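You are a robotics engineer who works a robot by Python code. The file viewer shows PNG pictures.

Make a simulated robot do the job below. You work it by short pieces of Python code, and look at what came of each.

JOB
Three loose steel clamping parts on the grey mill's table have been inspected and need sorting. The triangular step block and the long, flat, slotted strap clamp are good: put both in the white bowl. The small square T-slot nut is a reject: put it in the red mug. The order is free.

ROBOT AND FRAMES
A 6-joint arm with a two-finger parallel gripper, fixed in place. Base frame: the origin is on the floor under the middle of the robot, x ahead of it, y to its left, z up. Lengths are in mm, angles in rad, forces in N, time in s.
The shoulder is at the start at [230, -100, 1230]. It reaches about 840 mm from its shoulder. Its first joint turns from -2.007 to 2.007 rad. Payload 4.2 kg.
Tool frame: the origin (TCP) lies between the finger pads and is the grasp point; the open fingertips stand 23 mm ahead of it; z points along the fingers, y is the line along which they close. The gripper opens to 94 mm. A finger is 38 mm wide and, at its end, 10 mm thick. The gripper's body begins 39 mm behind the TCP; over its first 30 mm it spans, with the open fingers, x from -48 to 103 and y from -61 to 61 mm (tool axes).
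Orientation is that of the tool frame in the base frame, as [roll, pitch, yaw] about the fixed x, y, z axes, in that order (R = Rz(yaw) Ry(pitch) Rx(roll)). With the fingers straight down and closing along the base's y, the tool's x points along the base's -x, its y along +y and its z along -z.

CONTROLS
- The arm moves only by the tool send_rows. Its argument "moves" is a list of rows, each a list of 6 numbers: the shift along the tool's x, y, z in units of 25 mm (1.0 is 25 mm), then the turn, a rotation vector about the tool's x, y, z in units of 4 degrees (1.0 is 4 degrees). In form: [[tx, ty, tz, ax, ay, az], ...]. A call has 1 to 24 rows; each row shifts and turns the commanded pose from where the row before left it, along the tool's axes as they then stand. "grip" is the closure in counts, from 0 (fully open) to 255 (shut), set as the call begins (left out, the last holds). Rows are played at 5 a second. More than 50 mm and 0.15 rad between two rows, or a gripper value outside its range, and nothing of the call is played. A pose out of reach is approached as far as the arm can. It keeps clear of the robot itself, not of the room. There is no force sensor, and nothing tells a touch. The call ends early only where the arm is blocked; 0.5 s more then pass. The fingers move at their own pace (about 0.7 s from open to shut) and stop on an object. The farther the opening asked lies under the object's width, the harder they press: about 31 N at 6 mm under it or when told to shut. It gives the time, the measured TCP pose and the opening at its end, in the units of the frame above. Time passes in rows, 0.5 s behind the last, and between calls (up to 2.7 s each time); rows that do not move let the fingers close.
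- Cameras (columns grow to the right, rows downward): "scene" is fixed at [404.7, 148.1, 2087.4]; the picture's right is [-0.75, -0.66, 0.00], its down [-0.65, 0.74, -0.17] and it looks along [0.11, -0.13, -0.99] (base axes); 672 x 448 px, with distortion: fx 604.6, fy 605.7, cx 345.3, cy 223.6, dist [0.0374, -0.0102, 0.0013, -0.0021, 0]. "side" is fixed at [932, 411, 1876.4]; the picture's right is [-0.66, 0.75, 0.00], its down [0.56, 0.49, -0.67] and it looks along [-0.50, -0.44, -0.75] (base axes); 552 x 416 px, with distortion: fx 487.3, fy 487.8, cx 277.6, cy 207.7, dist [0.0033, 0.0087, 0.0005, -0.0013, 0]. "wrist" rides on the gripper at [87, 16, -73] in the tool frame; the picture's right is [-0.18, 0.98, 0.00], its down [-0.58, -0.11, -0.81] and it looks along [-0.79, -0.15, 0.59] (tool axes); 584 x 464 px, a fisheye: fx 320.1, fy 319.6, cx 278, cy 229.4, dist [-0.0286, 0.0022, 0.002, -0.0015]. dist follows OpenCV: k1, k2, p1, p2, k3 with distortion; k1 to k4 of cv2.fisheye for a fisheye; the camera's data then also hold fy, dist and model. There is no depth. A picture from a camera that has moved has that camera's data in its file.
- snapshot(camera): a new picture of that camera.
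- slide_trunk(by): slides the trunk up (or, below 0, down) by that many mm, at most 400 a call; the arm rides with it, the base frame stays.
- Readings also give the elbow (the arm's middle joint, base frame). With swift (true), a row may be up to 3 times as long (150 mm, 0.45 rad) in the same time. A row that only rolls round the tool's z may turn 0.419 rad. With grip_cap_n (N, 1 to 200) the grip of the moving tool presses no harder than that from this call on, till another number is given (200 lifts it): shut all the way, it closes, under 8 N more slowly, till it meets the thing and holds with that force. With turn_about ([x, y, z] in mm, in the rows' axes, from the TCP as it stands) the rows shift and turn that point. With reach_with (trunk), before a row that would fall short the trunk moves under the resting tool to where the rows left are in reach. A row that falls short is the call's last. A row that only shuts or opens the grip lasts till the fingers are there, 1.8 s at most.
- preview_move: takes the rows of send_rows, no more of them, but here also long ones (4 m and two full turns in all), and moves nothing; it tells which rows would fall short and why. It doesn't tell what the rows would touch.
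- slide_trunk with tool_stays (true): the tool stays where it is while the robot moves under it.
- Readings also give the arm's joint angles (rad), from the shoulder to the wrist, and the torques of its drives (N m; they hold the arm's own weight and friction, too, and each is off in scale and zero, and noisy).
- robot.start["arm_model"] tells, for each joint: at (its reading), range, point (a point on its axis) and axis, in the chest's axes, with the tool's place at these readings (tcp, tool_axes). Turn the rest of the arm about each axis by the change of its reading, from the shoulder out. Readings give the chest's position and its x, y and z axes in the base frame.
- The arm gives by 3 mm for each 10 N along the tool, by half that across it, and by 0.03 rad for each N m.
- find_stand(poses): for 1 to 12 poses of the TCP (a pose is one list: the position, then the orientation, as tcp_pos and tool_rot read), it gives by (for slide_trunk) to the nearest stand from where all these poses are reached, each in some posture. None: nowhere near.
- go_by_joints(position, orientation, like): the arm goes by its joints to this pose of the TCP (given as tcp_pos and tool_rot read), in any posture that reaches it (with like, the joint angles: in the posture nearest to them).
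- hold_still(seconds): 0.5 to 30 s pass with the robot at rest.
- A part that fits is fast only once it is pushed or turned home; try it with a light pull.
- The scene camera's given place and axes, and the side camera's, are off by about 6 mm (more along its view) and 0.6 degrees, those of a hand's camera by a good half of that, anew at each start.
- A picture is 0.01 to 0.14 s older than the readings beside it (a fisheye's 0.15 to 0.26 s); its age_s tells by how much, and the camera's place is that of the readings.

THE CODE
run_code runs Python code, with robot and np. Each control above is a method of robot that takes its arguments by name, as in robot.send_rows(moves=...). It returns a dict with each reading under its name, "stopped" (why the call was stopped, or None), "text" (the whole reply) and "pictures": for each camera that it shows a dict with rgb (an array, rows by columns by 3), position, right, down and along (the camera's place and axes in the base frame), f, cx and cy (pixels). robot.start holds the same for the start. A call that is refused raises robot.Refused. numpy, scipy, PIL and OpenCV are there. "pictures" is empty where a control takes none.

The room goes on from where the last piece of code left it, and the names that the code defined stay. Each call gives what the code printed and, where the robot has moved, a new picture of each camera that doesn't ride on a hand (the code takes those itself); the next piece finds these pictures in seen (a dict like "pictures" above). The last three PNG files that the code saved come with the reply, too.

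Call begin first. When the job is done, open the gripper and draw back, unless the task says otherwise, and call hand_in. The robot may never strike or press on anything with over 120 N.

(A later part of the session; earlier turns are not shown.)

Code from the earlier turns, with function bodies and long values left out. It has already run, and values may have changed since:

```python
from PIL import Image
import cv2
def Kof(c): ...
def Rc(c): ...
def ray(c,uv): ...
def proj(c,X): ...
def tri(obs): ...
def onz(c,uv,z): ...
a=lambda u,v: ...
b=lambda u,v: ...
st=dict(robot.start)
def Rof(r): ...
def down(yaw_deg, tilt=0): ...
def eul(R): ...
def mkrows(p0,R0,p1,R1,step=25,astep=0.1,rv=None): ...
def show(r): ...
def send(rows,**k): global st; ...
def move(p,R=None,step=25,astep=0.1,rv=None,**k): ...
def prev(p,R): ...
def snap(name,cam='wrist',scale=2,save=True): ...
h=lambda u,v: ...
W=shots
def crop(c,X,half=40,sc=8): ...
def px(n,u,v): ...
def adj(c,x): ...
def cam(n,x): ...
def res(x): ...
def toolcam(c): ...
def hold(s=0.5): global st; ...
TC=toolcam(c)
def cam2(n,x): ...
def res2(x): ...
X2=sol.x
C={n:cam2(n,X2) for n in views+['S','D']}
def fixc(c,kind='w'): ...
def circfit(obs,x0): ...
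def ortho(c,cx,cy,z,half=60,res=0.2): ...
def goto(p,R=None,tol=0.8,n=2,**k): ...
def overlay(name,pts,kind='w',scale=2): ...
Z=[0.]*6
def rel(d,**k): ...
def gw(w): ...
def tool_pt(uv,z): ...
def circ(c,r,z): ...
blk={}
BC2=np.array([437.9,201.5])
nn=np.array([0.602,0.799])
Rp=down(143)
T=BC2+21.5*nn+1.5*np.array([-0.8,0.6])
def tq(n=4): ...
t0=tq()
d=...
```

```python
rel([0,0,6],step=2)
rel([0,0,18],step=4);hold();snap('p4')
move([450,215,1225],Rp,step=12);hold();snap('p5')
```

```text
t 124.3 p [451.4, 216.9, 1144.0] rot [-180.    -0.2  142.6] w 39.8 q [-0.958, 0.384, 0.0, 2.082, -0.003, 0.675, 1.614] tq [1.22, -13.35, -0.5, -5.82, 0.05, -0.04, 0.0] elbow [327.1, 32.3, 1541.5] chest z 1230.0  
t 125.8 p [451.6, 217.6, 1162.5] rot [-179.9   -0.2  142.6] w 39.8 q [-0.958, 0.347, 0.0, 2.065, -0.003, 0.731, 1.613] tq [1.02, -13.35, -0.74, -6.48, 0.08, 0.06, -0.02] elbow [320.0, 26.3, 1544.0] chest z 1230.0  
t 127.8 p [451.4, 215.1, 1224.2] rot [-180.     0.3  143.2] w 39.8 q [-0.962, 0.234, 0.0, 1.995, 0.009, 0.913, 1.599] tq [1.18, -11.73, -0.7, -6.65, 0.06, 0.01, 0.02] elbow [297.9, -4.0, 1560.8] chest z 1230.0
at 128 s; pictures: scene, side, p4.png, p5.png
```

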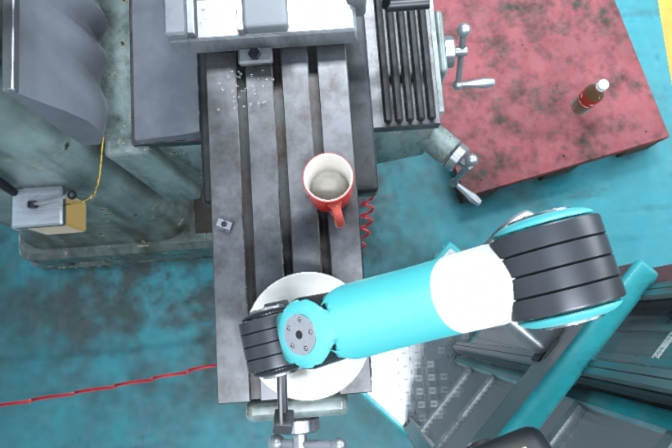

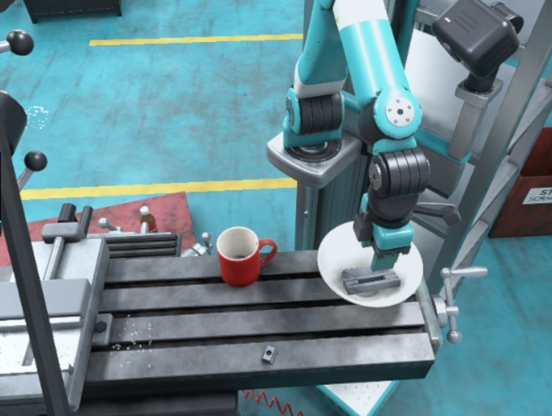

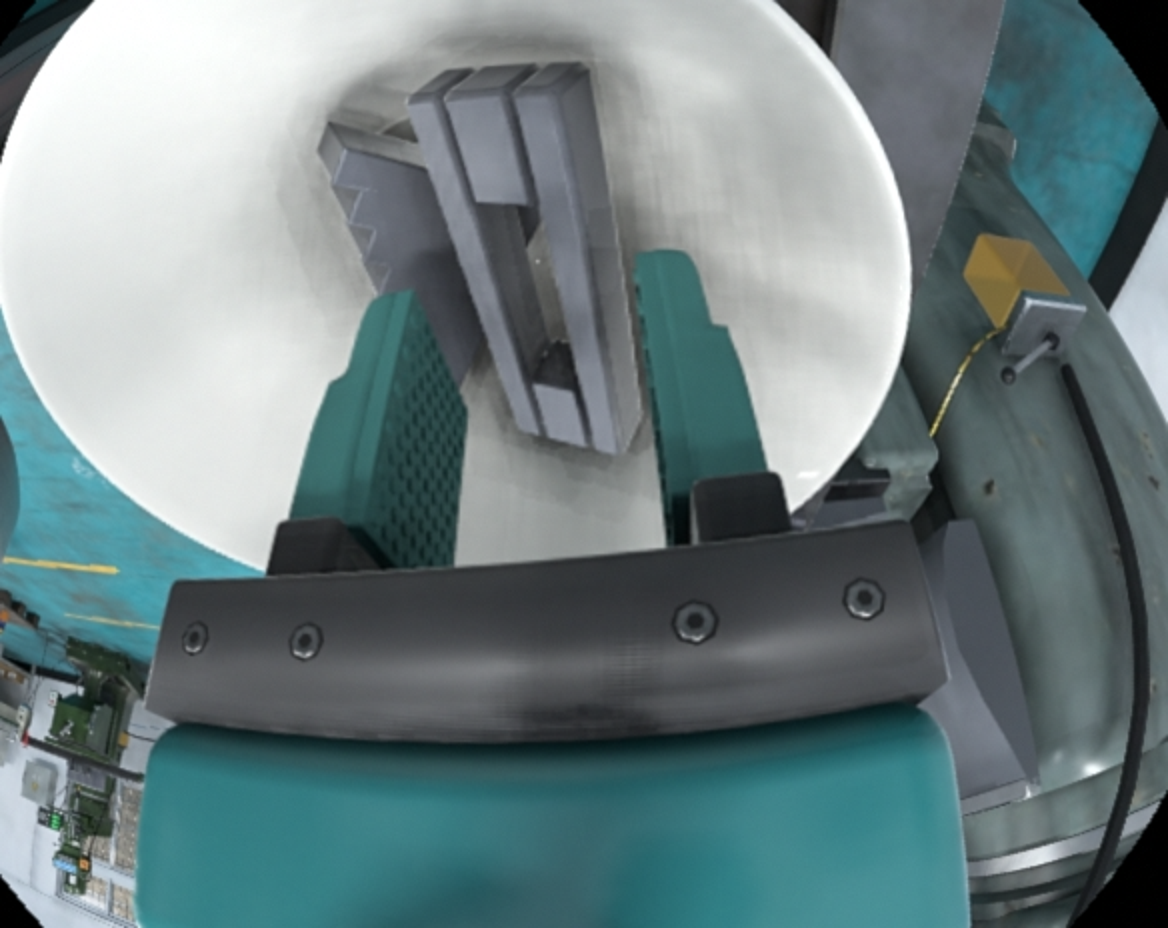

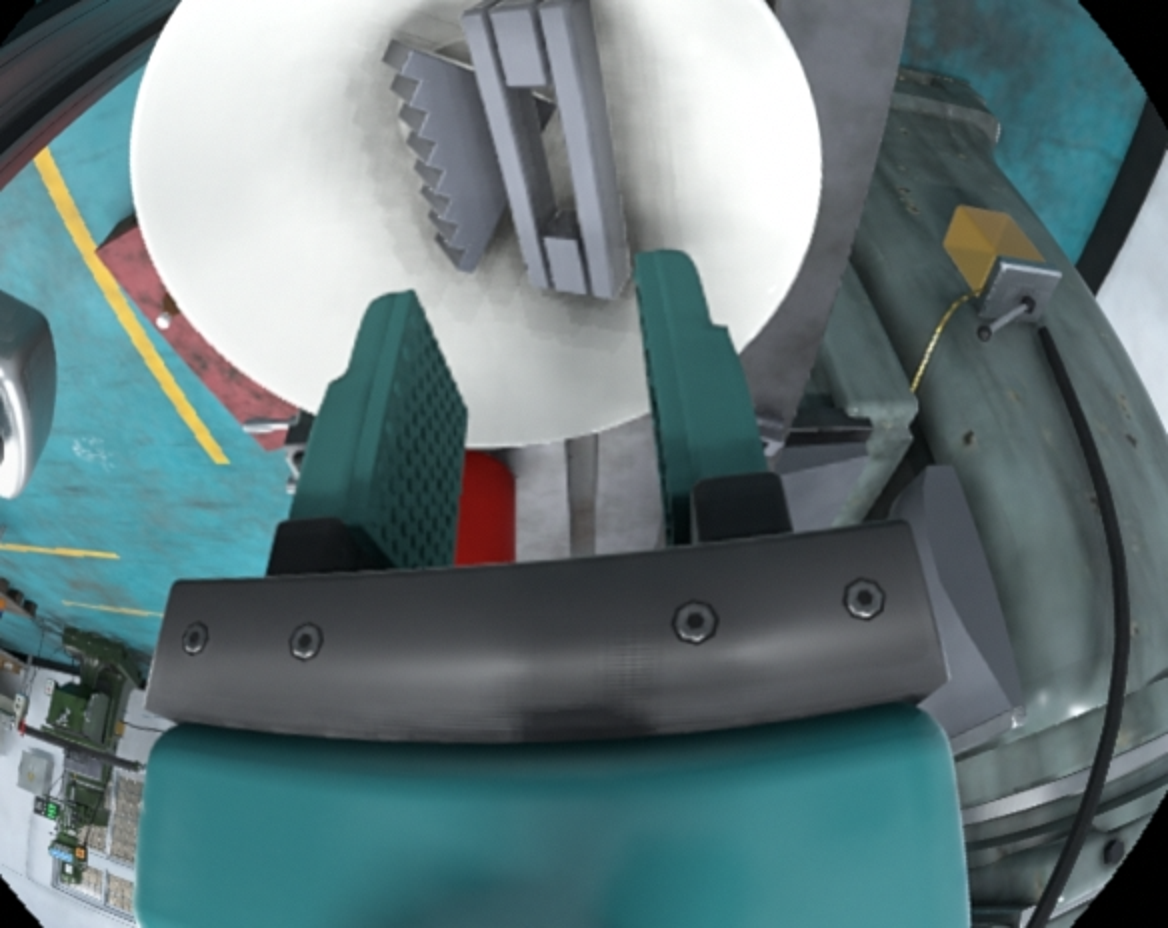

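```python
NC=np.array([665.4,157.8]);Rn=down(201.6)
move([*NC,1215],Rn,step=20,grip=gw(50))
move([*NC,1130],Rn,step=12);hold();show(st)
snap('n1');C['n1']=fixc(W['n1']);C['s9']=fixc(W['s9'])
def nutpts(zf=1075.5,zt=1084.4,zb=1068.5,c=NC,ang=21.6):
    u=np.array([np.cos(np.radians(ang)),np.sin(np.radians(ang))]);v=np.array([-u[1],u[0]])
    return np.array([[*(c+sx*12.5*u+sy*w*v),z] for sx in(-1,1) for sy in(-1,1) for w,z in[(6.8,zt),(11,zf),(11,zb)]])
def zoomov(n,pts,half=40,sc=8):
    im,o=crop(C[n],np.mean(pts,0),half,sc);im=np.array(im).astype(float);im=np.clip(im*1.5,0,255).astype(np.uint8)
    for u,v in proj(C[n],pts): cv2.circle(im,(int((u-o[0]+.5)*sc),int((v-o[1]+.5)*sc)),3,(255,255,0),1)
    return im
Image.fromarray(np.hstack([zoomov('n1',nutpts(),45,7),zoomov('s9',nutpts(),45,7)])).save('a.png')
```

```text
t 131.1 p [664.3, 155.6, 1214.9] rot [ 179.7   -0.2 -158.5] w 49.7 q [-0.529, 0.552, 0.0, 1.52, -0.01, 1.072, 0.162] tq [0.83, -17.81, -0.49, -7.19, 0.12, -0.08, 0.04] elbow [416.6, 9.4, 1508.4] chest z 1230.1  
t 133.0 p [665.6, 159.5, 1132.1] rot [-180.     0.  -158.3] w 49.7 q [-0.536, 0.674, 0.0, 1.597, 0.002, 0.871, 0.155] tq [1.51, -18.98, -0.64, -6.4, 0.04, -0.04, -0.04] elbow [441.8, 24.7, 1479.1] chest z 1230.0  
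t 133.5 p [665.5, 159.5, 1132.3] rot [-179.9    0.  -158.3] w 49.7 q [-0.536, 0.674, 0.0, 1.597, 0.002, 0.871, 0.155] tq [1.13, -18.92, -0.62, -6.69, 0.11, 0.02, -0.01] elbow [441.6, 26.9, 1482.3] chest z 1230.0
at 134 s; pictures: scene, side, n1.png, a.png
```

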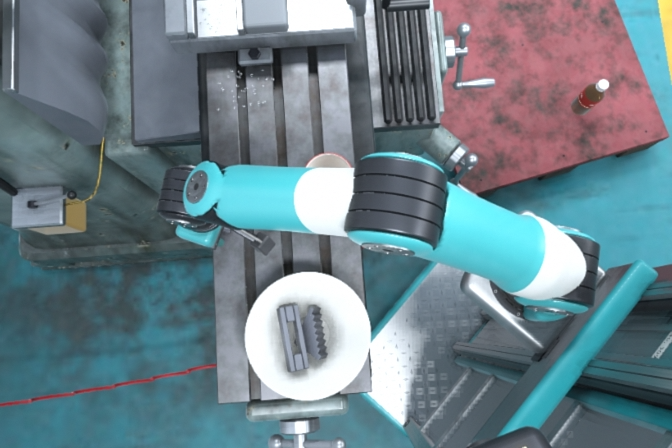

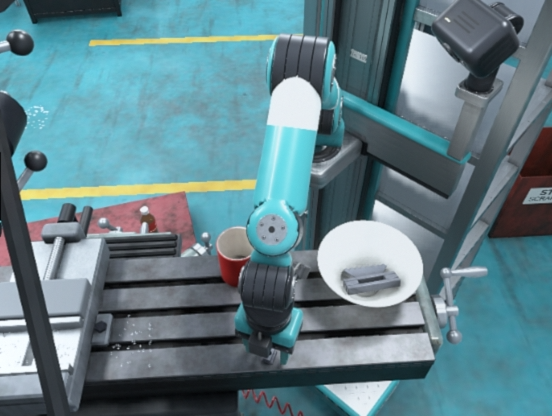

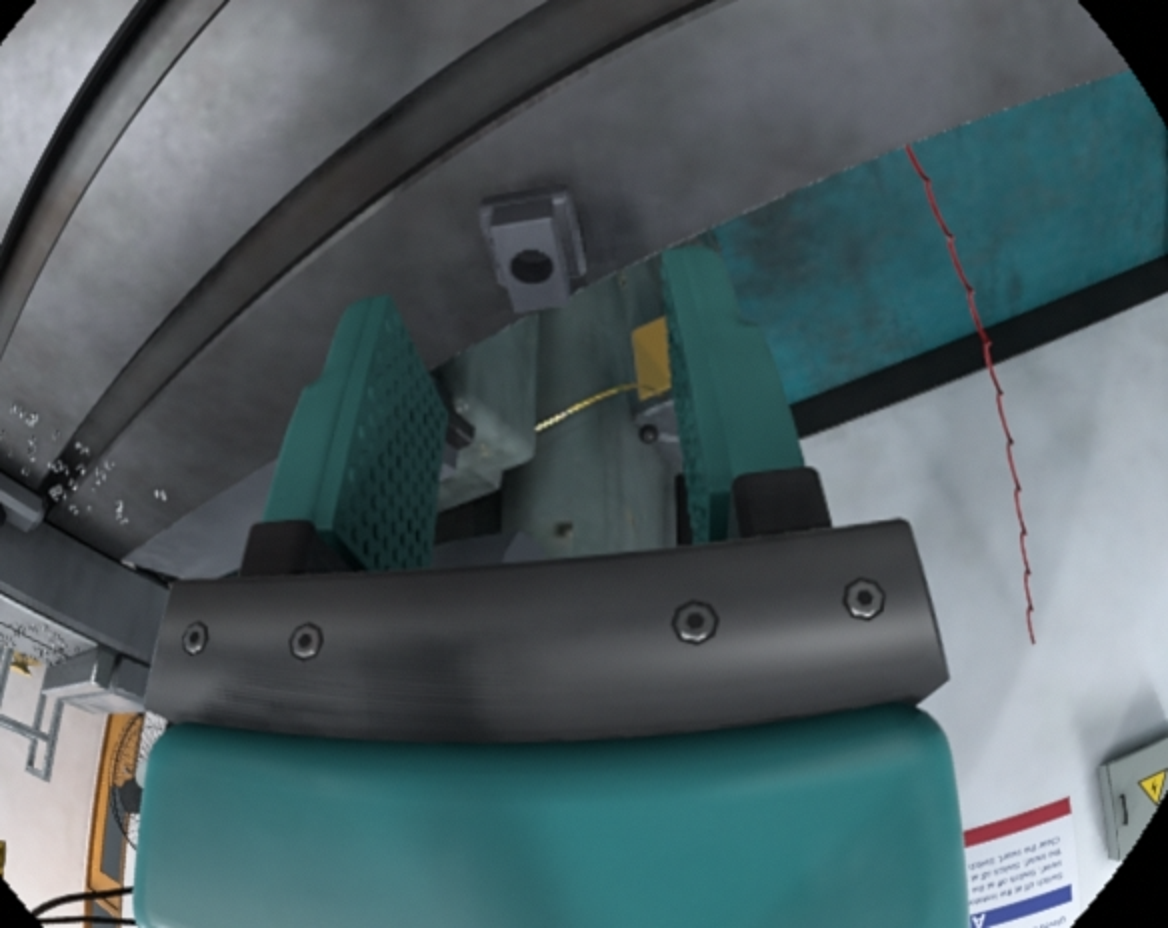

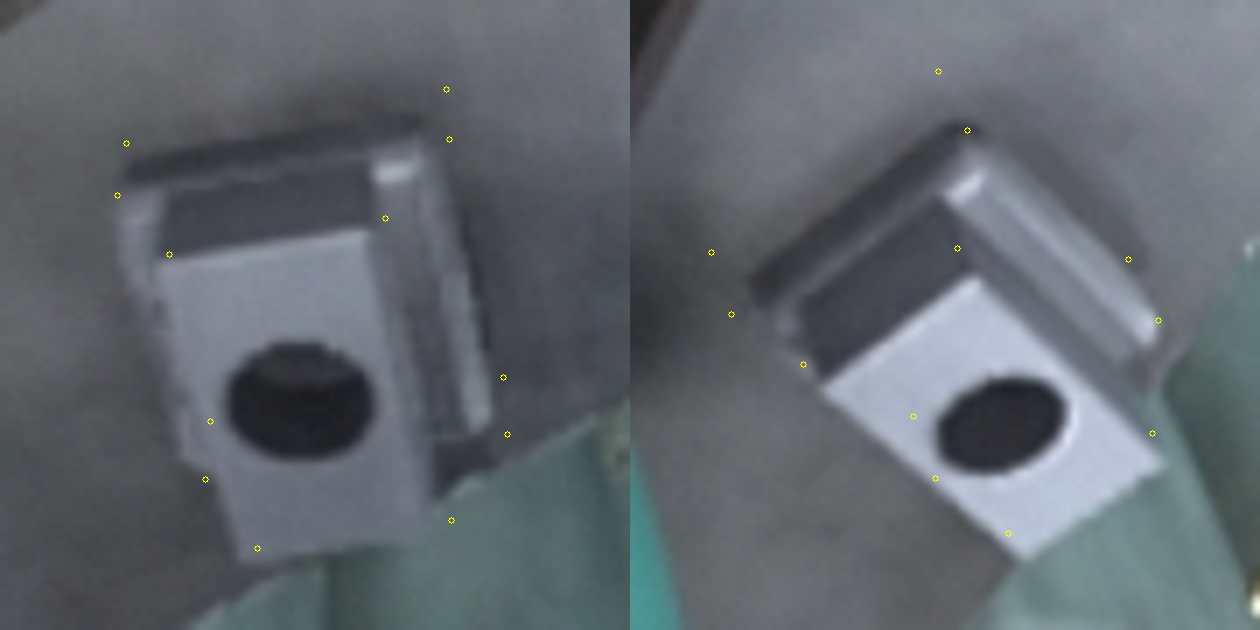

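```python
tc=adj(TC,X2[:6])
for uv in [(497,272),(521,516),(581,292),(594,340),(610,490),(618,500),(618,548),(470,295),(445,365),(420,505),(404,515),(400,565)]:
    d=ray(tc,h(*uv));print(uv,tc['position']+d*(18.4-tc['position'][0])/d[0])
m=np.mean(nutpts(),0)
def cp(n,u,v):
    o=crop(C[n],m,45,7)[1];return (o[0]+(u+.5)/7-.5,o[1]+(v+.5)/7-.5)
w3=lambda u,v:(246+(u+.5)/10-.5,55+(v+.5)/10-.5)
for k,o in {'top nr':[(366,231),(347,276),(390,62)],'base nr':[(372,168),(313,193),None],'top nl':[(157,264),(193,388),(188,168)],'hole':[(300,401),(372,424),(398,266)],'top fl':[(243,563),(397,558),(418,468)]}.items():
    ob=[(C['n1'],cp('n1',*o[0])),(C['s9'],cp('s9',*o[1]))]+([(C['w3'],w3(*o[2]))] if o[2] else [])
    print(k,*tri(ob))
print(onz(C['n1'],cp('n1',300,401),1085))
C['S']=cam2('S',X2);C['D']=cam2('D',X2)
print([np.round(np.linalg.norm(onz(C[n],h(u,v),1164)[:2]-[571.6,-3.5]),1) for n,u,v in [('w6',619,293),('w6',700,361),('w6',710,208),('w2',146,72),('w2',232,163),('w2',318,75),('w7',516,530),('w7',701,520),('w7',608,486)]])
```

```text
(497, 272) [18.4 -4.7 22.7]
(521, 516) [ 18.4   1.4 -29.4]
(581, 292) [18.4 10.4 13.1]
(594, 340) [18.4 12.   0.8]
(610, 490) [ 18.4  12.9 -26.9]
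(618, 500) [ 18.4  13.8 -28.5]
(618, 548) [ 18.4  13.4 -35.3]
(470, 295) [18.4 -9.3 17.1]
(445, 365) [ 18.4 -11.9   0.1]
(420, 505) [ 18.4 -12.7 -26.1]
(404, 515) [ 18.4 -14.8 -27.5]
(400, 565) [ 18.4 -14.5 -35.1]
top nr [ 651.2  159.5 1086.9] [1.2 0.7 0.7]
base nr [ 651.7  159.5 1078.1] [0.7 0.7]
top nl [ 655.3  147.2 1087.7] [1.  0.6 0.5]
hole [ 664.2  157.6 1087.7] [1.1 0.7 0.6]
top fl [ 678.4  156.2 1087.8] [1.2 0.7 0.6]
[ 665.9  156.8 1085. ]
[np.float64(35.6), np.float64(36.1), np.float64(35.4), np.float64(34.6), np.float64(35.7), np.float64(35.2), np.float64(36.4), np.float64(36.0), np.float64(34.0)]
at 134 s; pictures: none, as the robot has not moved
```

```python
NC=np.array([665.0,157.3])
move([*NC,1115],Rn,step=6,grip=gw(34));hold()
rel(np.r_[NC,1106]-st['tcp_pos'],step=3);hold()
rel(np.r_[NC,1101]-st['tcp_pos'],step=3);hold();show(st)
snap('n2')
```

```text
t 134.5 p [663.6, 157.0, 1112.1] rot [-179.9    0.  -158.3] w 33.8 q [-0.536, 0.698, 0.0, 1.623, 0.002, 0.82, 0.155] tq [1.27, -18.99, -0.68, -6.33, 0.08, -0.09, -0.02] elbow [448.1, 29.8, 1473.8] chest z 1230.0  
t 135.9 p [668.0, 156.7, 1105.8] rot [-180.     0.  -158.3] w 33.8 q [-0.532, 0.714, 0.0, 1.616, 0.002, 0.812, 0.154] tq [1.05, -19.02, -0.54, -6.9, 0.08, -0.04, -0.03] elbow [453.7, 30.9, 1469.0] chest z 1230.0  
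t 137.1 p [662.6, 157.1, 1102.5] rot [-179.9    0.  -158.3] w 33.8 q [-0.538, 0.716, 0.0, 1.63, 0.002, 0.798, 0.157] tq [0.89, -18.57, -0.75, -6.65, 0.13, -0.05, 0.0] elbow [451.7, 31.2, 1470.0] chest z 1230.0  
t 137.6 p [662.6, 157.1, 1102.5] rot [-179.9    0.  -158.3] w 33.8 q [-0.538, 0.716, 0.0, 1.63, 0.002, 0.798, 0.157] tq [1.0, -18.68, -0.6, -6.28, 0.08, 0.01, 0.02] elbow [451.7, 31.2, 1470.0] chest z 1230.0
at 138 s; pictures: scene, side, n2.png
```

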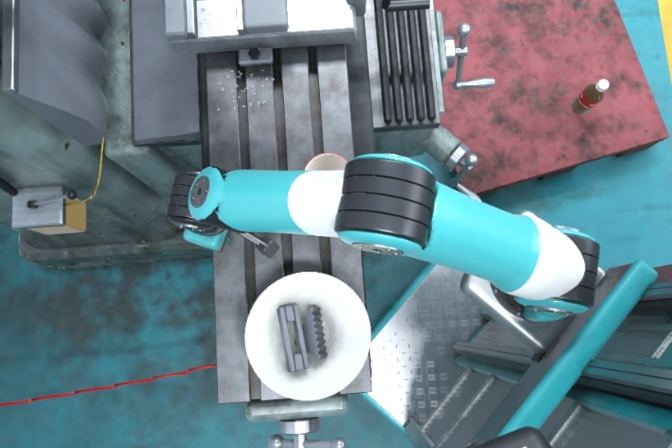

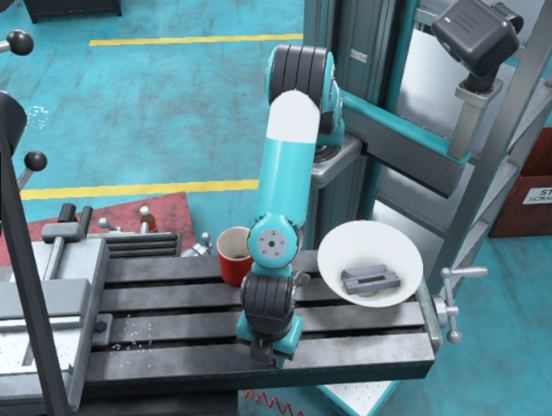

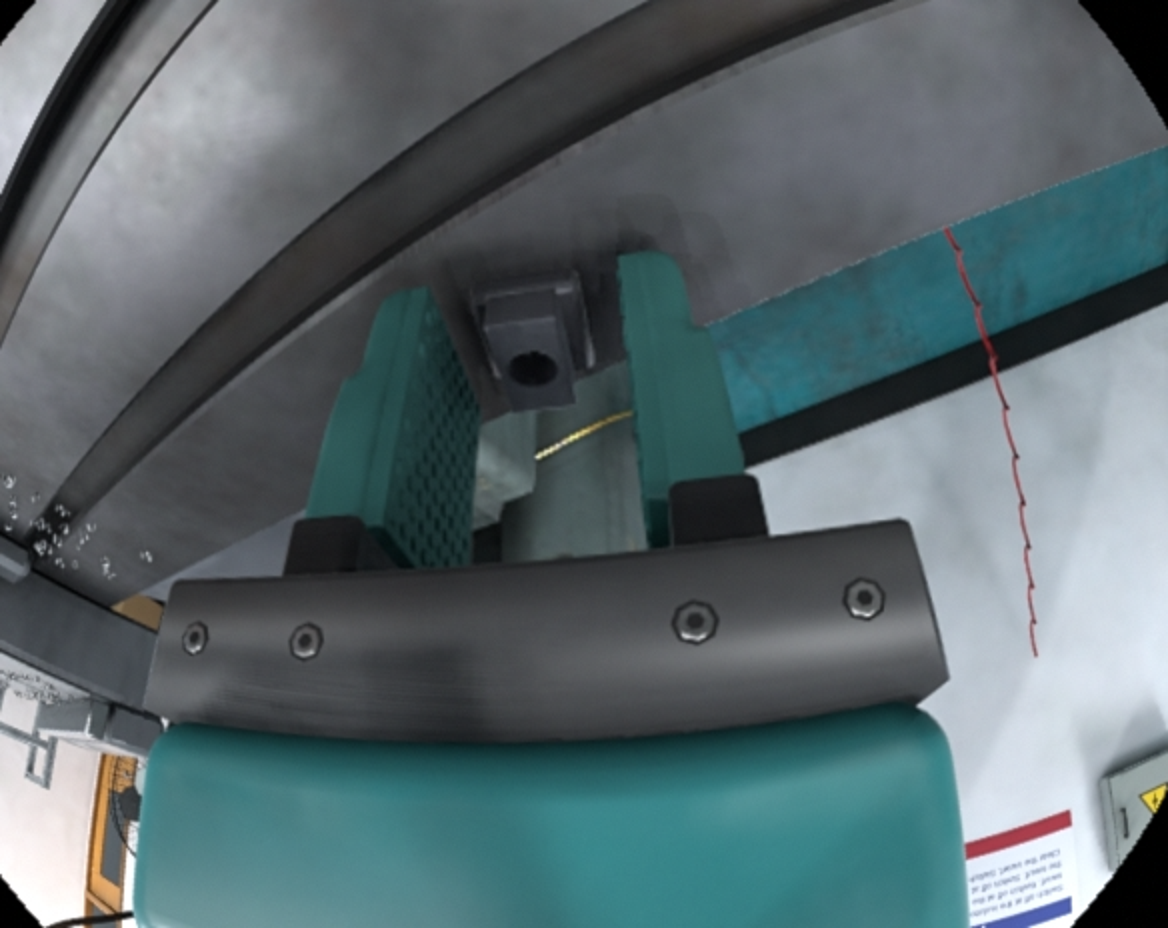

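```python
print(tool_pt((533,368),1102.5-1086.5))
rel([1,0.2,-1.5],grip=gw(26))
send([Z]*3,grip=gw(18))
send([Z]*4,grip=255);hold(1);show(st)
snap('n3')
rel([0,0,6],step=2);hold(1.5);show(st)
snap('n4')
```

```text
[-1. -2. 16.]
t 138.4 p [664.5, 158.7, 1099.9] rot [-180.     0.  -158.3] w 25.8 q [-0.538, 0.721, 0.0, 1.625, 0.002, 0.798, 0.157] tq [1.21, -18.84, -0.67, -6.37, 0.07, 0.0, 0.0] elbow [452.0, 30.4, 1467.1] chest z 1230.0  
t 139.4 p [664.6, 158.7, 1099.7] rot [-180.     0.  -158.3] w 18.0 q [-0.538, 0.721, 0.0, 1.625, 0.002, 0.798, 0.157] tq [0.86, -19.04, -0.57, -6.57, 0.08, -0.01, -0.03] elbow [452.0, 30.4, 1467.1] chest z 1230.0  
t 140.6 p [664.6, 158.7, 1099.7] rot [ 180.     0.  -158.2] w 12.5 q [-0.538, 0.721, 0.0, 1.625, 0.0, 0.796, 0.157] tq [1.14, -18.68, -0.89, -6.18, 0.15, 0.06, -0.03] elbow [452.0, 30.4, 1467.1] chest z 1230.0  
t 141.6 p [664.6, 158.7, 1099.7] rot [ 180.    -0.1 -158.3] w 12.5 q [-0.538, 0.721, 0.0, 1.625, 0.0, 0.796, 0.157] tq [1.26, -18.54, -0.59, -6.4, 0.12, 0.07, -0.04] elbow [452.0, 30.4, 1467.1] chest z 1230.0  
t 142.6 p [663.2, 159.0, 1106.2] rot [ 180.    -0.1 -158.3] w 12.5 q [-0.539, 0.712, 0.0, 1.623, 0.002, 0.808, 0.159] tq [0.98, -19.16, -0.81, -6.3, 0.13, -0.06, 0.01] elbow [449.6, 30.0, 1468.1] chest z 1230.0  
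t 144.1 p [663.3, 159.0, 1105.9] rot [ 180.    -0.1 -158.3] w 12.5 q [-0.539, 0.712, 0.0, 1.621, 0.002, 0.808, 0.159] tq [0.88, -19.19, -0.7, -6.55, 0.07, 0.0, -0.02] elbow [449.6, 30.0, 1468.1] chest z 1230.0
at 144 s; pictures: scene, side, n3.png, n4.png
```

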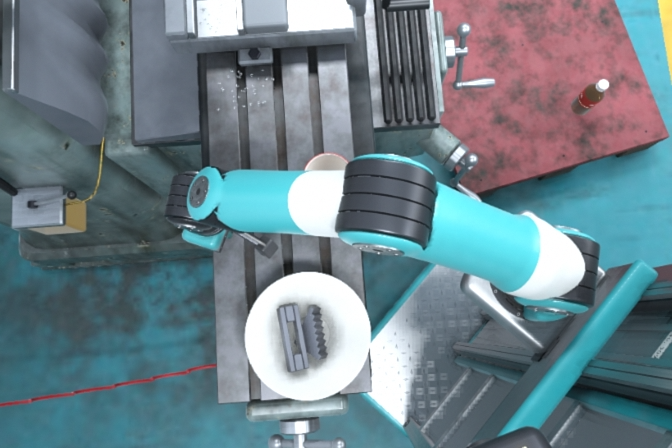

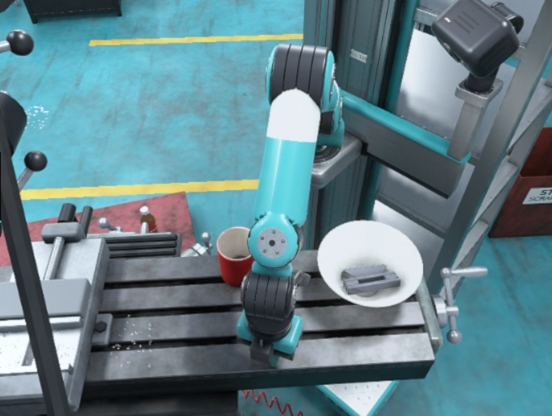

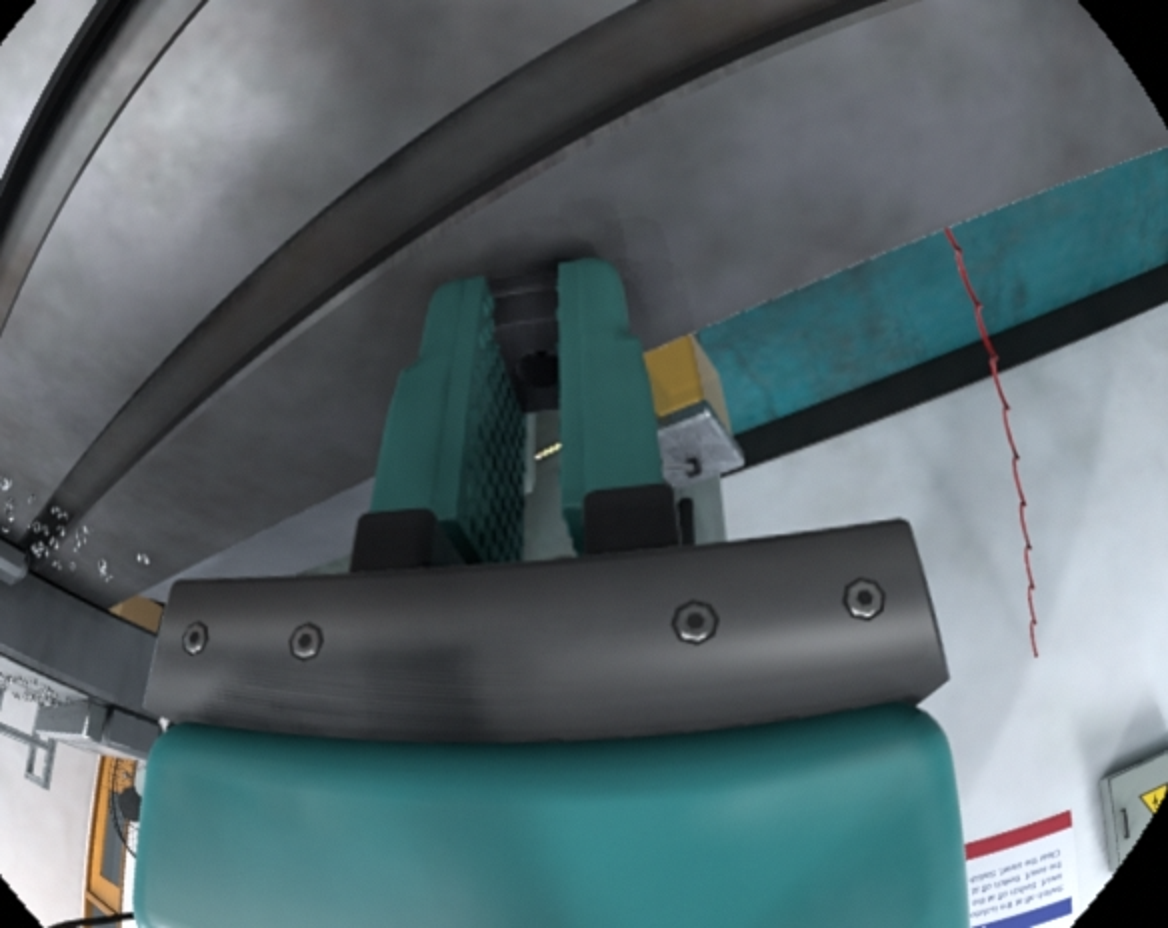

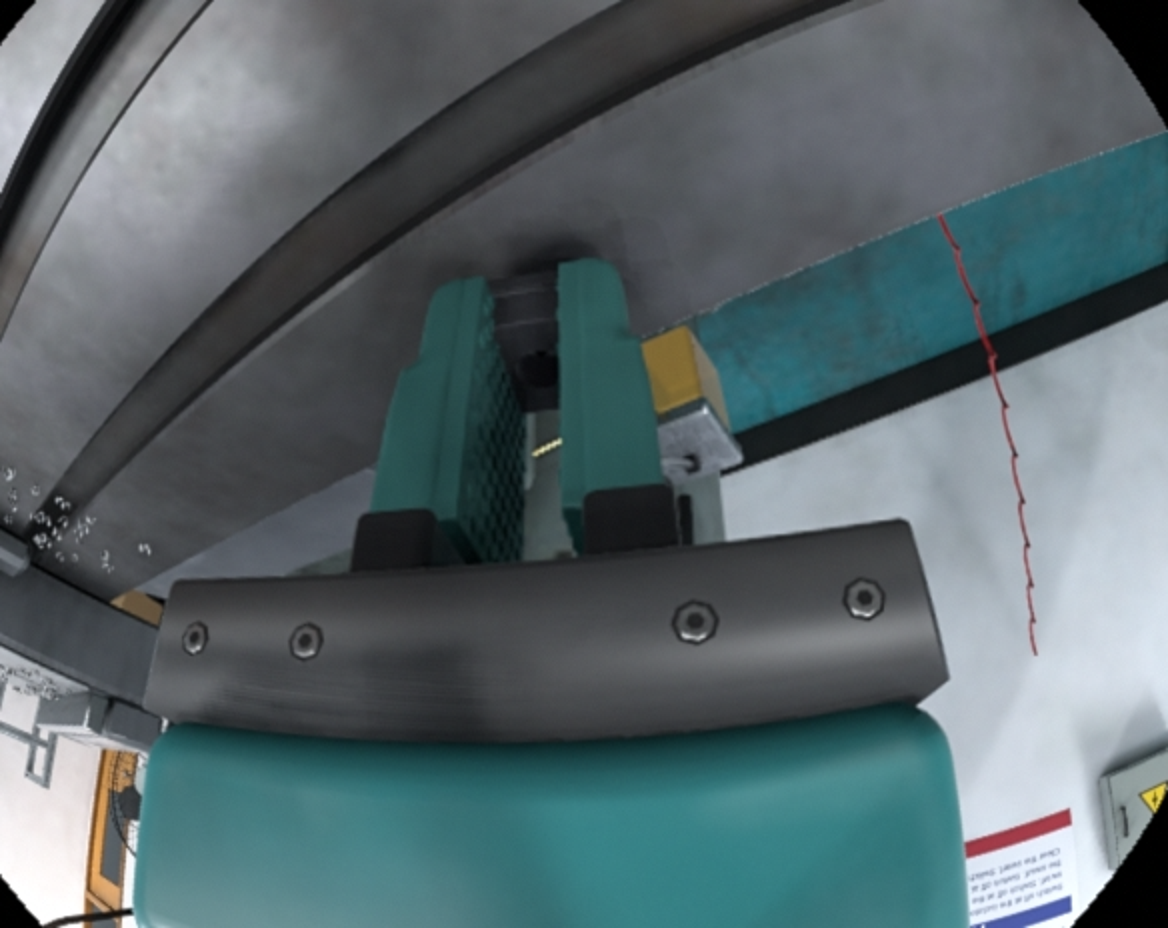

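```python
rel([0,0,14],step=4)
move([645,125,1130],Rn,step=10);hold(1);show(st)
MC=np.array([571.6,-3.5])
if st['gripper_width']>10:
    move([635,105,1215],Rn,step=12)
    move([*MC,1215],Rn,step=12);hold();show(st)
    snap('m1');overlay('m1',np.r_[circ(MC,39.9,1164),circ(MC,35.5,1164)])
```

```text
t 145.4 p [664.8, 159.2, 1120.1] rot [ 180.    -0.1 -158.3] w 12.5 q [-0.538, 0.688, 0.0, 1.614, 0.002, 0.841, 0.157] tq [1.12, -18.95, -0.59, -7.05, 0.04, 0.07, -0.02] elbow [443.4, 31.7, 1476.9] chest z 1230.0  
t 146.9 p [644.4, 123.5, 1131.6] rot [-180.     0.1 -158.3] w 12.5 q [-0.497, 0.592, 0.0, 1.758, 0.0, 0.792, 0.117] tq [0.78, -17.68, -0.81, -6.55, 0.15, 0.1, -0.01] elbow [426.3, 9.5, 1501.3] chest z 1230.0  
t 147.9 p [644.4, 123.7, 1131.6] rot [-180.    -0.1 -158.4] w 12.5 q [-0.497, 0.592, 0.0, 1.758, 0.002, 0.792, 0.117] tq [1.2, -17.56, -0.62, -6.6, 0.03, -0.01, -0.02] elbow [426.3, 9.5, 1501.3] chest z 1230.0  
t 149.8 p [633.5, 106.8, 1214.6] rot [ 179.9    0.  -158.2] w 12.5 q [-0.475, 0.417, 0.0, 1.744, 0.0, 0.979, 0.094] tq [1.46, -15.25, -0.71, -7.14, 0.15, 0.12, -0.03] elbow [385.4, -18.7, 1536.0] chest z 1230.0  
t 152.3 p [573.6, -5.2, 1214.1] rot [ 180.     0.1 -158.8] w 12.5 q [-0.271, 0.18, 0.0, 2.108, -0.002, 0.852, -0.101] tq [0.59, -10.19, -0.87, -6.82, 0.15, 0.11, 0.0] elbow [327.1, -76.1, 1564.9] chest z 1230.0  
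t 152.8 p [573.6, -5.0, 1214.0] rot [ 180.     0.1 -158.8] w 12.5 q [-0.271, 0.182, 0.0, 2.108, 0.0, 0.852, -0.101] tq [1.03, -10.36, -1.0, -6.83, 0.02, -0.02, -0.01] elbow [323.0, -74.5, 1568.8] chest z 1230.0
at 153 s; pictures: scene, side, m1.png
```

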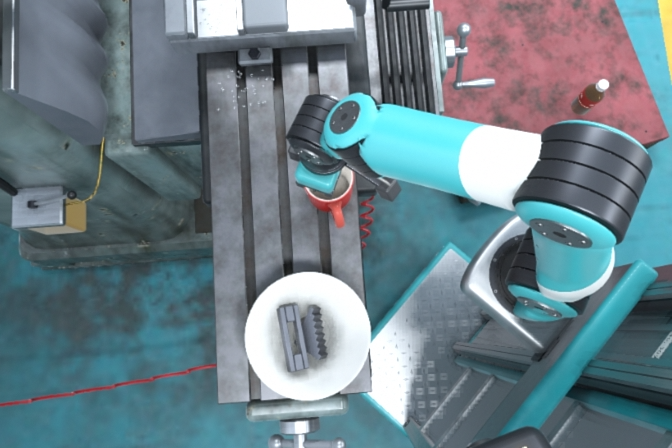

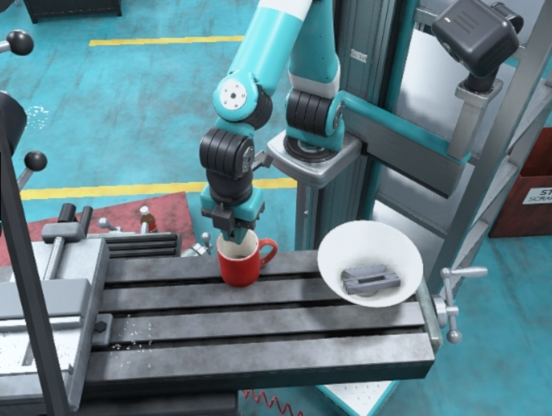

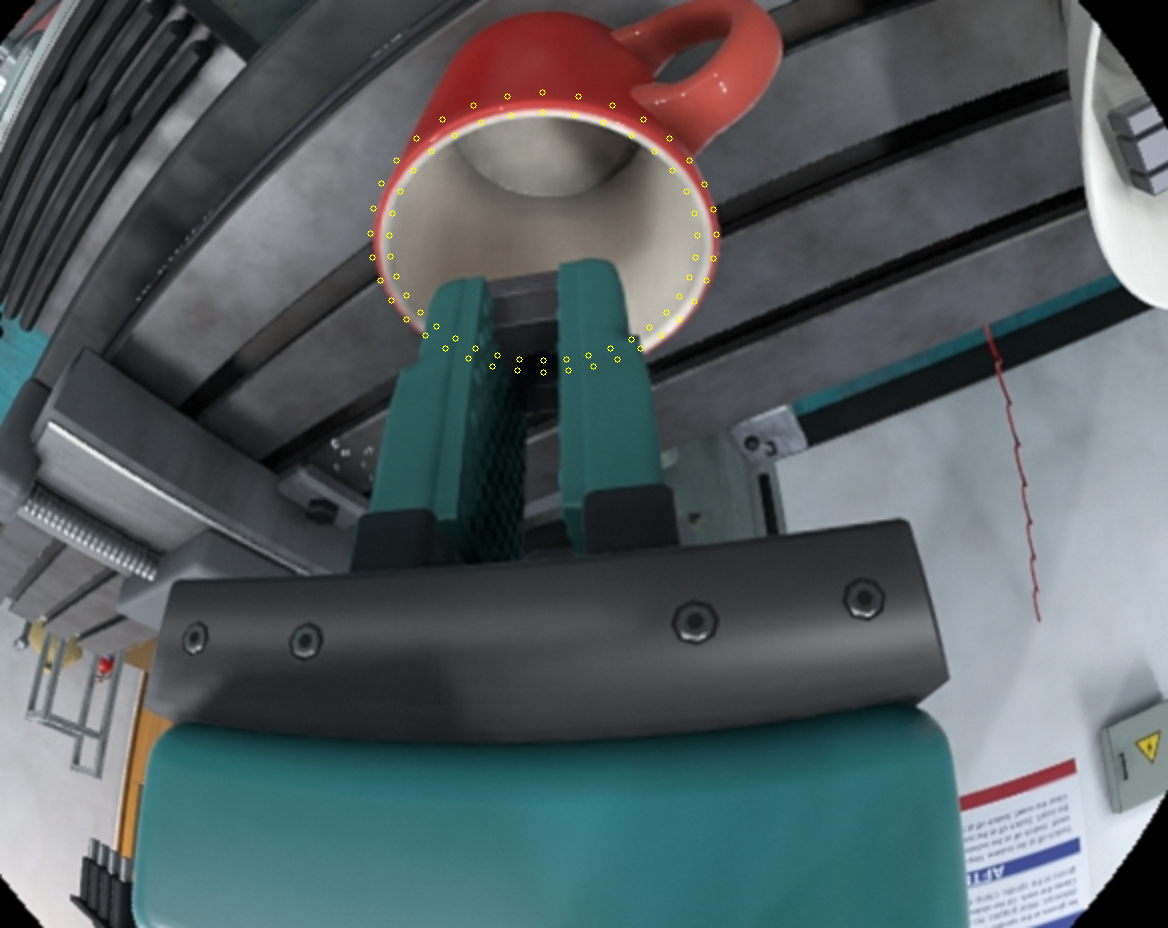

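```python
C['m1']=fixc(W['m1'])
MC=np.array([572.2,-3.0])
rel(np.r_[(MC-st['tcp_pos'][:2])*0.6,-44],step=6);hold();show(st)
snap('m2');C['m2']=fixc(W['m2']);overlay('m2',np.r_[circ(MC,39.9,1164),circ(MC,35.5,1164)])
```

```text
t 154.9 p [572.1, -1.8, 1170.9] rot [ 180.     0.1 -158.8] w 12.5 q [-0.279, 0.26, 0.0, 2.169, 0.0, 0.712, -0.093] tq [0.76, -11.05, -0.89, -6.11, 0.15, -0.09, 0.04] elbow [349.7, -67.0, 1559.6] chest z 1230.0  
t 155.4 p [572.0, -1.7, 1170.9] rot [ 180.     0.1 -158.8] w 12.5 q [-0.279, 0.26, 0.0, 2.169, 0.0, 0.712, -0.093] tq [1.1, -11.49, -0.65, -6.25, 0.06, 0.02, -0.02] elbow [349.7, -67.0, 1559.6] chest z 1230.0
at 155 s; pictures: scene, side, m2.png
```

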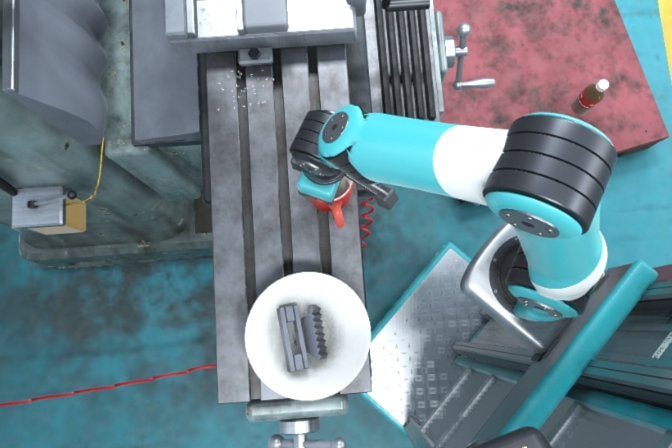

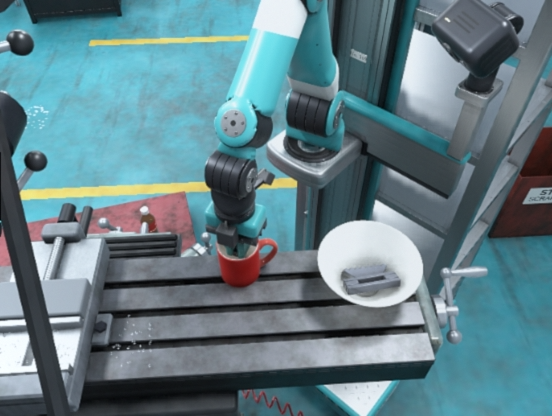

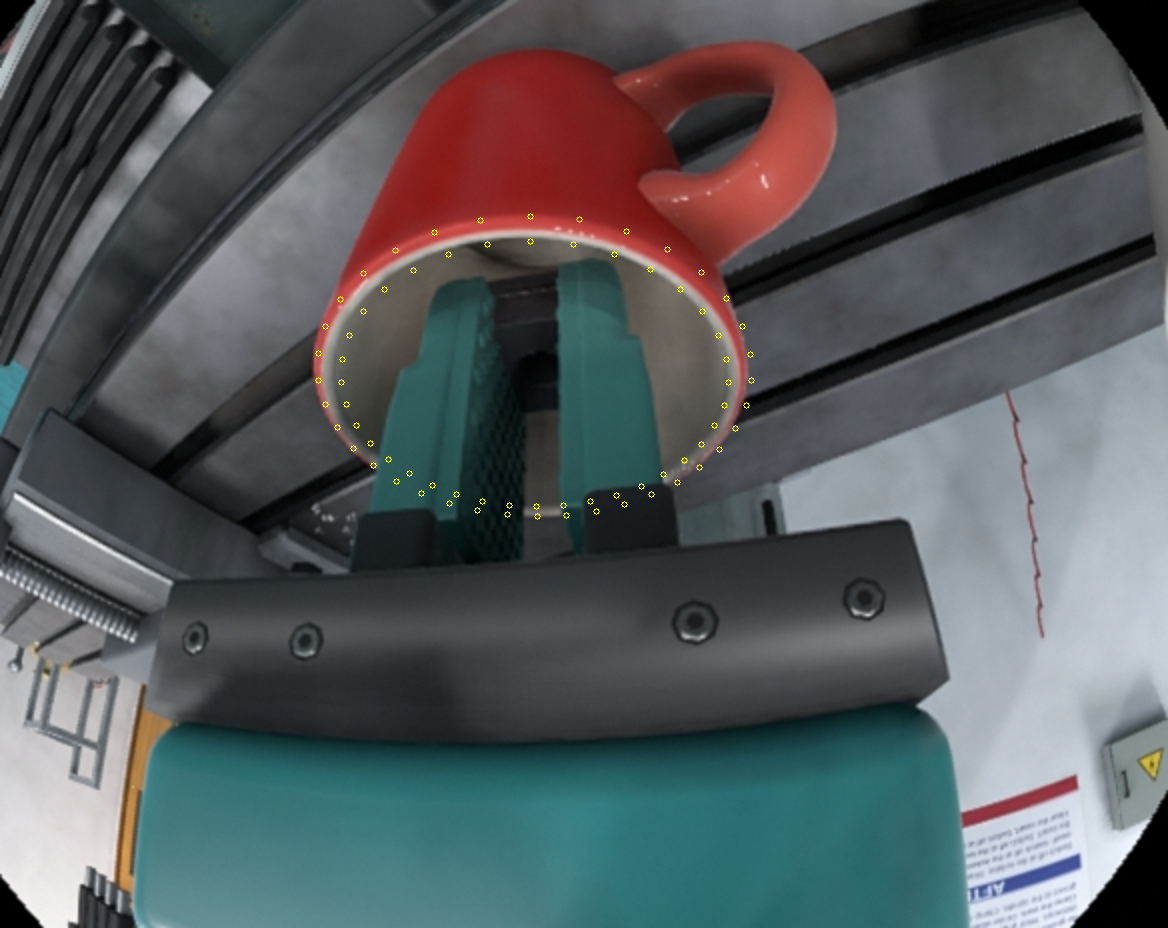

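```python
t0=tq(2)
rel([0,-1.6,-26],step=5);d=tq(2)-t0;print(np.round(d,2).tolist())
if abs(d[4])<0.25 and abs(d[5])<0.25:
    rel([0,0,1131.5-st['tcp_pos'][2]],step=3);d=tq(2)-t0;print(np.round(d,2).tolist());show(st)
snap('m3');overlay('m3',np.r_[circ(MC,39.9,1164),circ(MC,35.5,1164)])
```

```text
t 157.8 p [572.3, -3.4, 1142.0] rot [ 180.     0.1 -158.8] w 12.5 q [-0.276, 0.319, 0.0, 2.199, 0.0, 0.621, -0.096] tq [1.52, -12.67, -0.7, -5.35, 0.0, -0.02, -0.05] elbow [369.0, -59.2, 1552.0] chest z 1230.0  
[-0.01, -0.52, -0.15, 0.37, 0.04, 0.03, -0.0]
t 159.9 p [571.5, -3.3, 1131.8] rot [ 180.     0.1 -158.8] w 12.5 q [-0.278, 0.344, 0.0, 2.21, 0.0, 0.588, -0.094] tq [1.43, -12.58, -0.68, -5.23, 0.08, -0.05, -0.04] elbow [377.2, -59.5, 1544.5] chest z 1230.0  
[-0.22, -0.77, -0.14, 0.52, 0.01, 0.06, -0.02]
t 160.9 p [571.5, -3.4, 1131.8] rot [ 180.     0.1 -158.8] w 12.5 q [-0.276, 0.344, 0.0, 2.21, 0.0, 0.588, -0.094] tq [1.25, -11.89, -0.93, -5.42, 0.07, 0.05, -0.04] elbow [376.3, -59.0, 1547.8] chest z 1230.0
at 161 s; pictures: scene, side, m3.png
```

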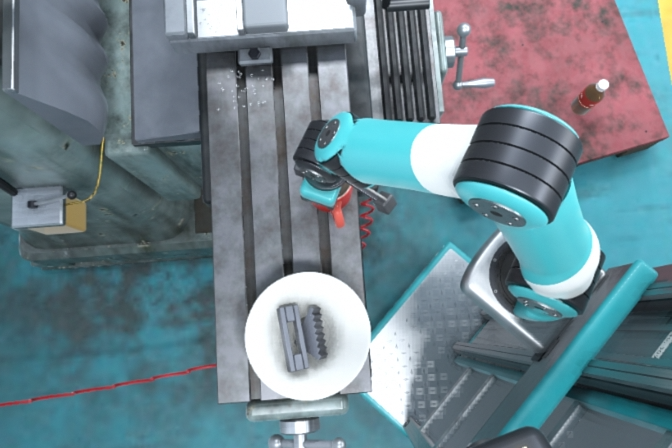

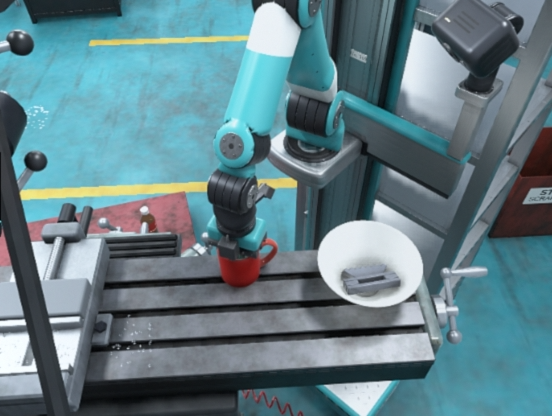

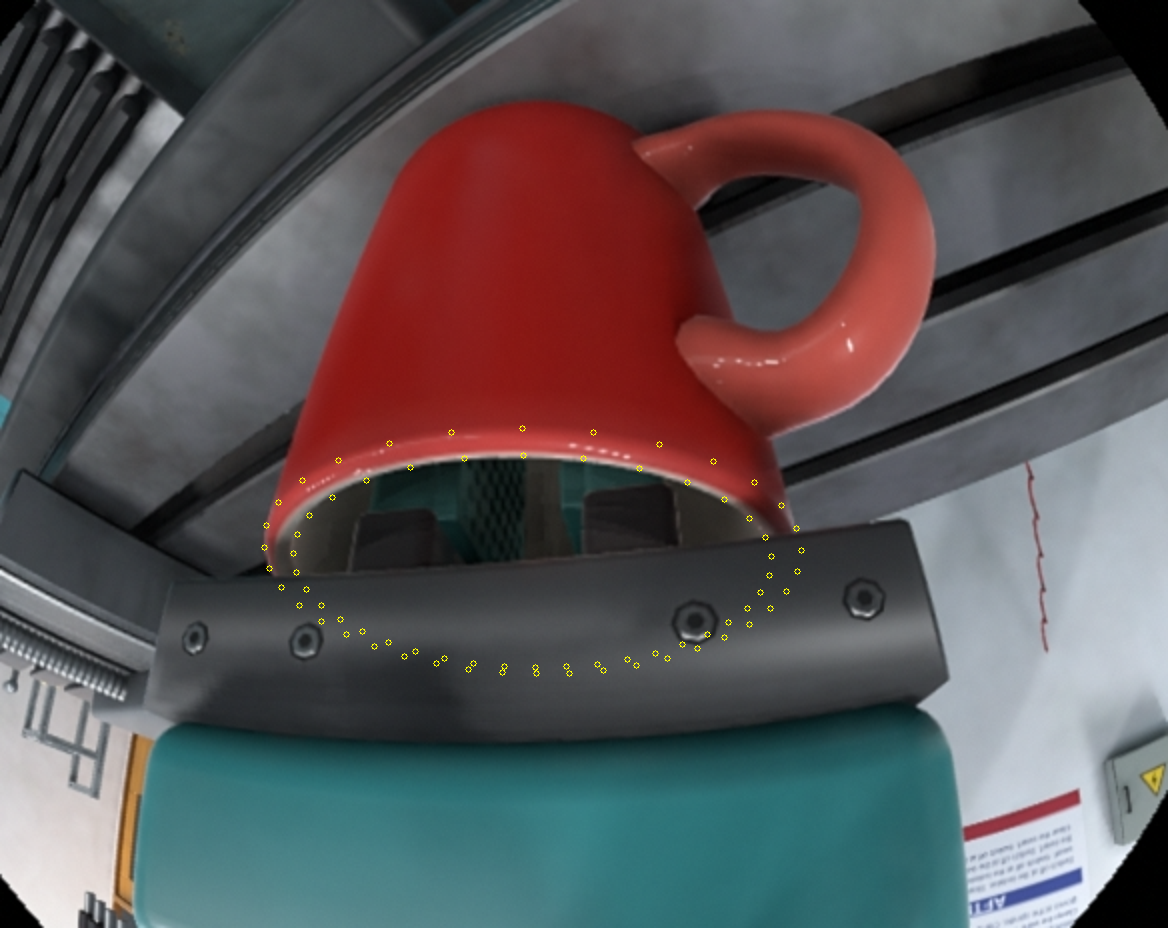

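```python
send([Z]*5,grip=gw(18));hold(1)
rel([0,0,90],step=7);hold()
send([Z]*4,grip=0)
move([600,8,1290],Rn,step=15);hold()
snap('m4')
```

```text
t 162.3 p [571.6, -3.5, 1131.7] rot [ 180.     0.1 -158.8] w 18.6 q [-0.276, 0.344, 0.0, 2.21, 0.0, 0.588, -0.096] tq [1.09, -11.89, -0.84, -5.53, 0.07, 0.04, -0.04] elbow [374.9, -58.3, 1549.4] chest z 1230.0  
t 166.2 p [572.7, -3.1, 1222.2] rot [ 180.     0.1 -158.8] w 18.6 q [-0.272, 0.162, 0.0, 2.1, 0.0, 0.878, -0.099] tq [1.1, -10.89, -0.55, -6.73, 0.12, 0.07, 0.01] elbow [318.0, -74.6, 1565.9] chest z 1230.0  
t 168.3 p [572.8, -3.3, 1221.9] rot [ 180.     0.1 -158.8] w 93.8 q [-0.272, 0.164, 0.0, 2.1, 0.0, 0.878, -0.099] tq [1.25, -10.13, -0.54, -6.82, 0.05, 0.01, -0.03] elbow [322.2, -75.3, 1570.6] chest z 1230.0  
t 169.7 p [597.7, 7.8, 1289.4] rot [-180.     0.1 -158.3] w 93.8 q [-0.284, 0.152, 0.0, 1.869, 0.0, 1.119, -0.094] tq [1.04, -10.9, -0.55, -7.13, 0.06, -0.11, -0.01] elbow [319.2, -75.0, 1569.6] chest z 1230.0
at 170 s; pictures: scene, side, m4.png
```

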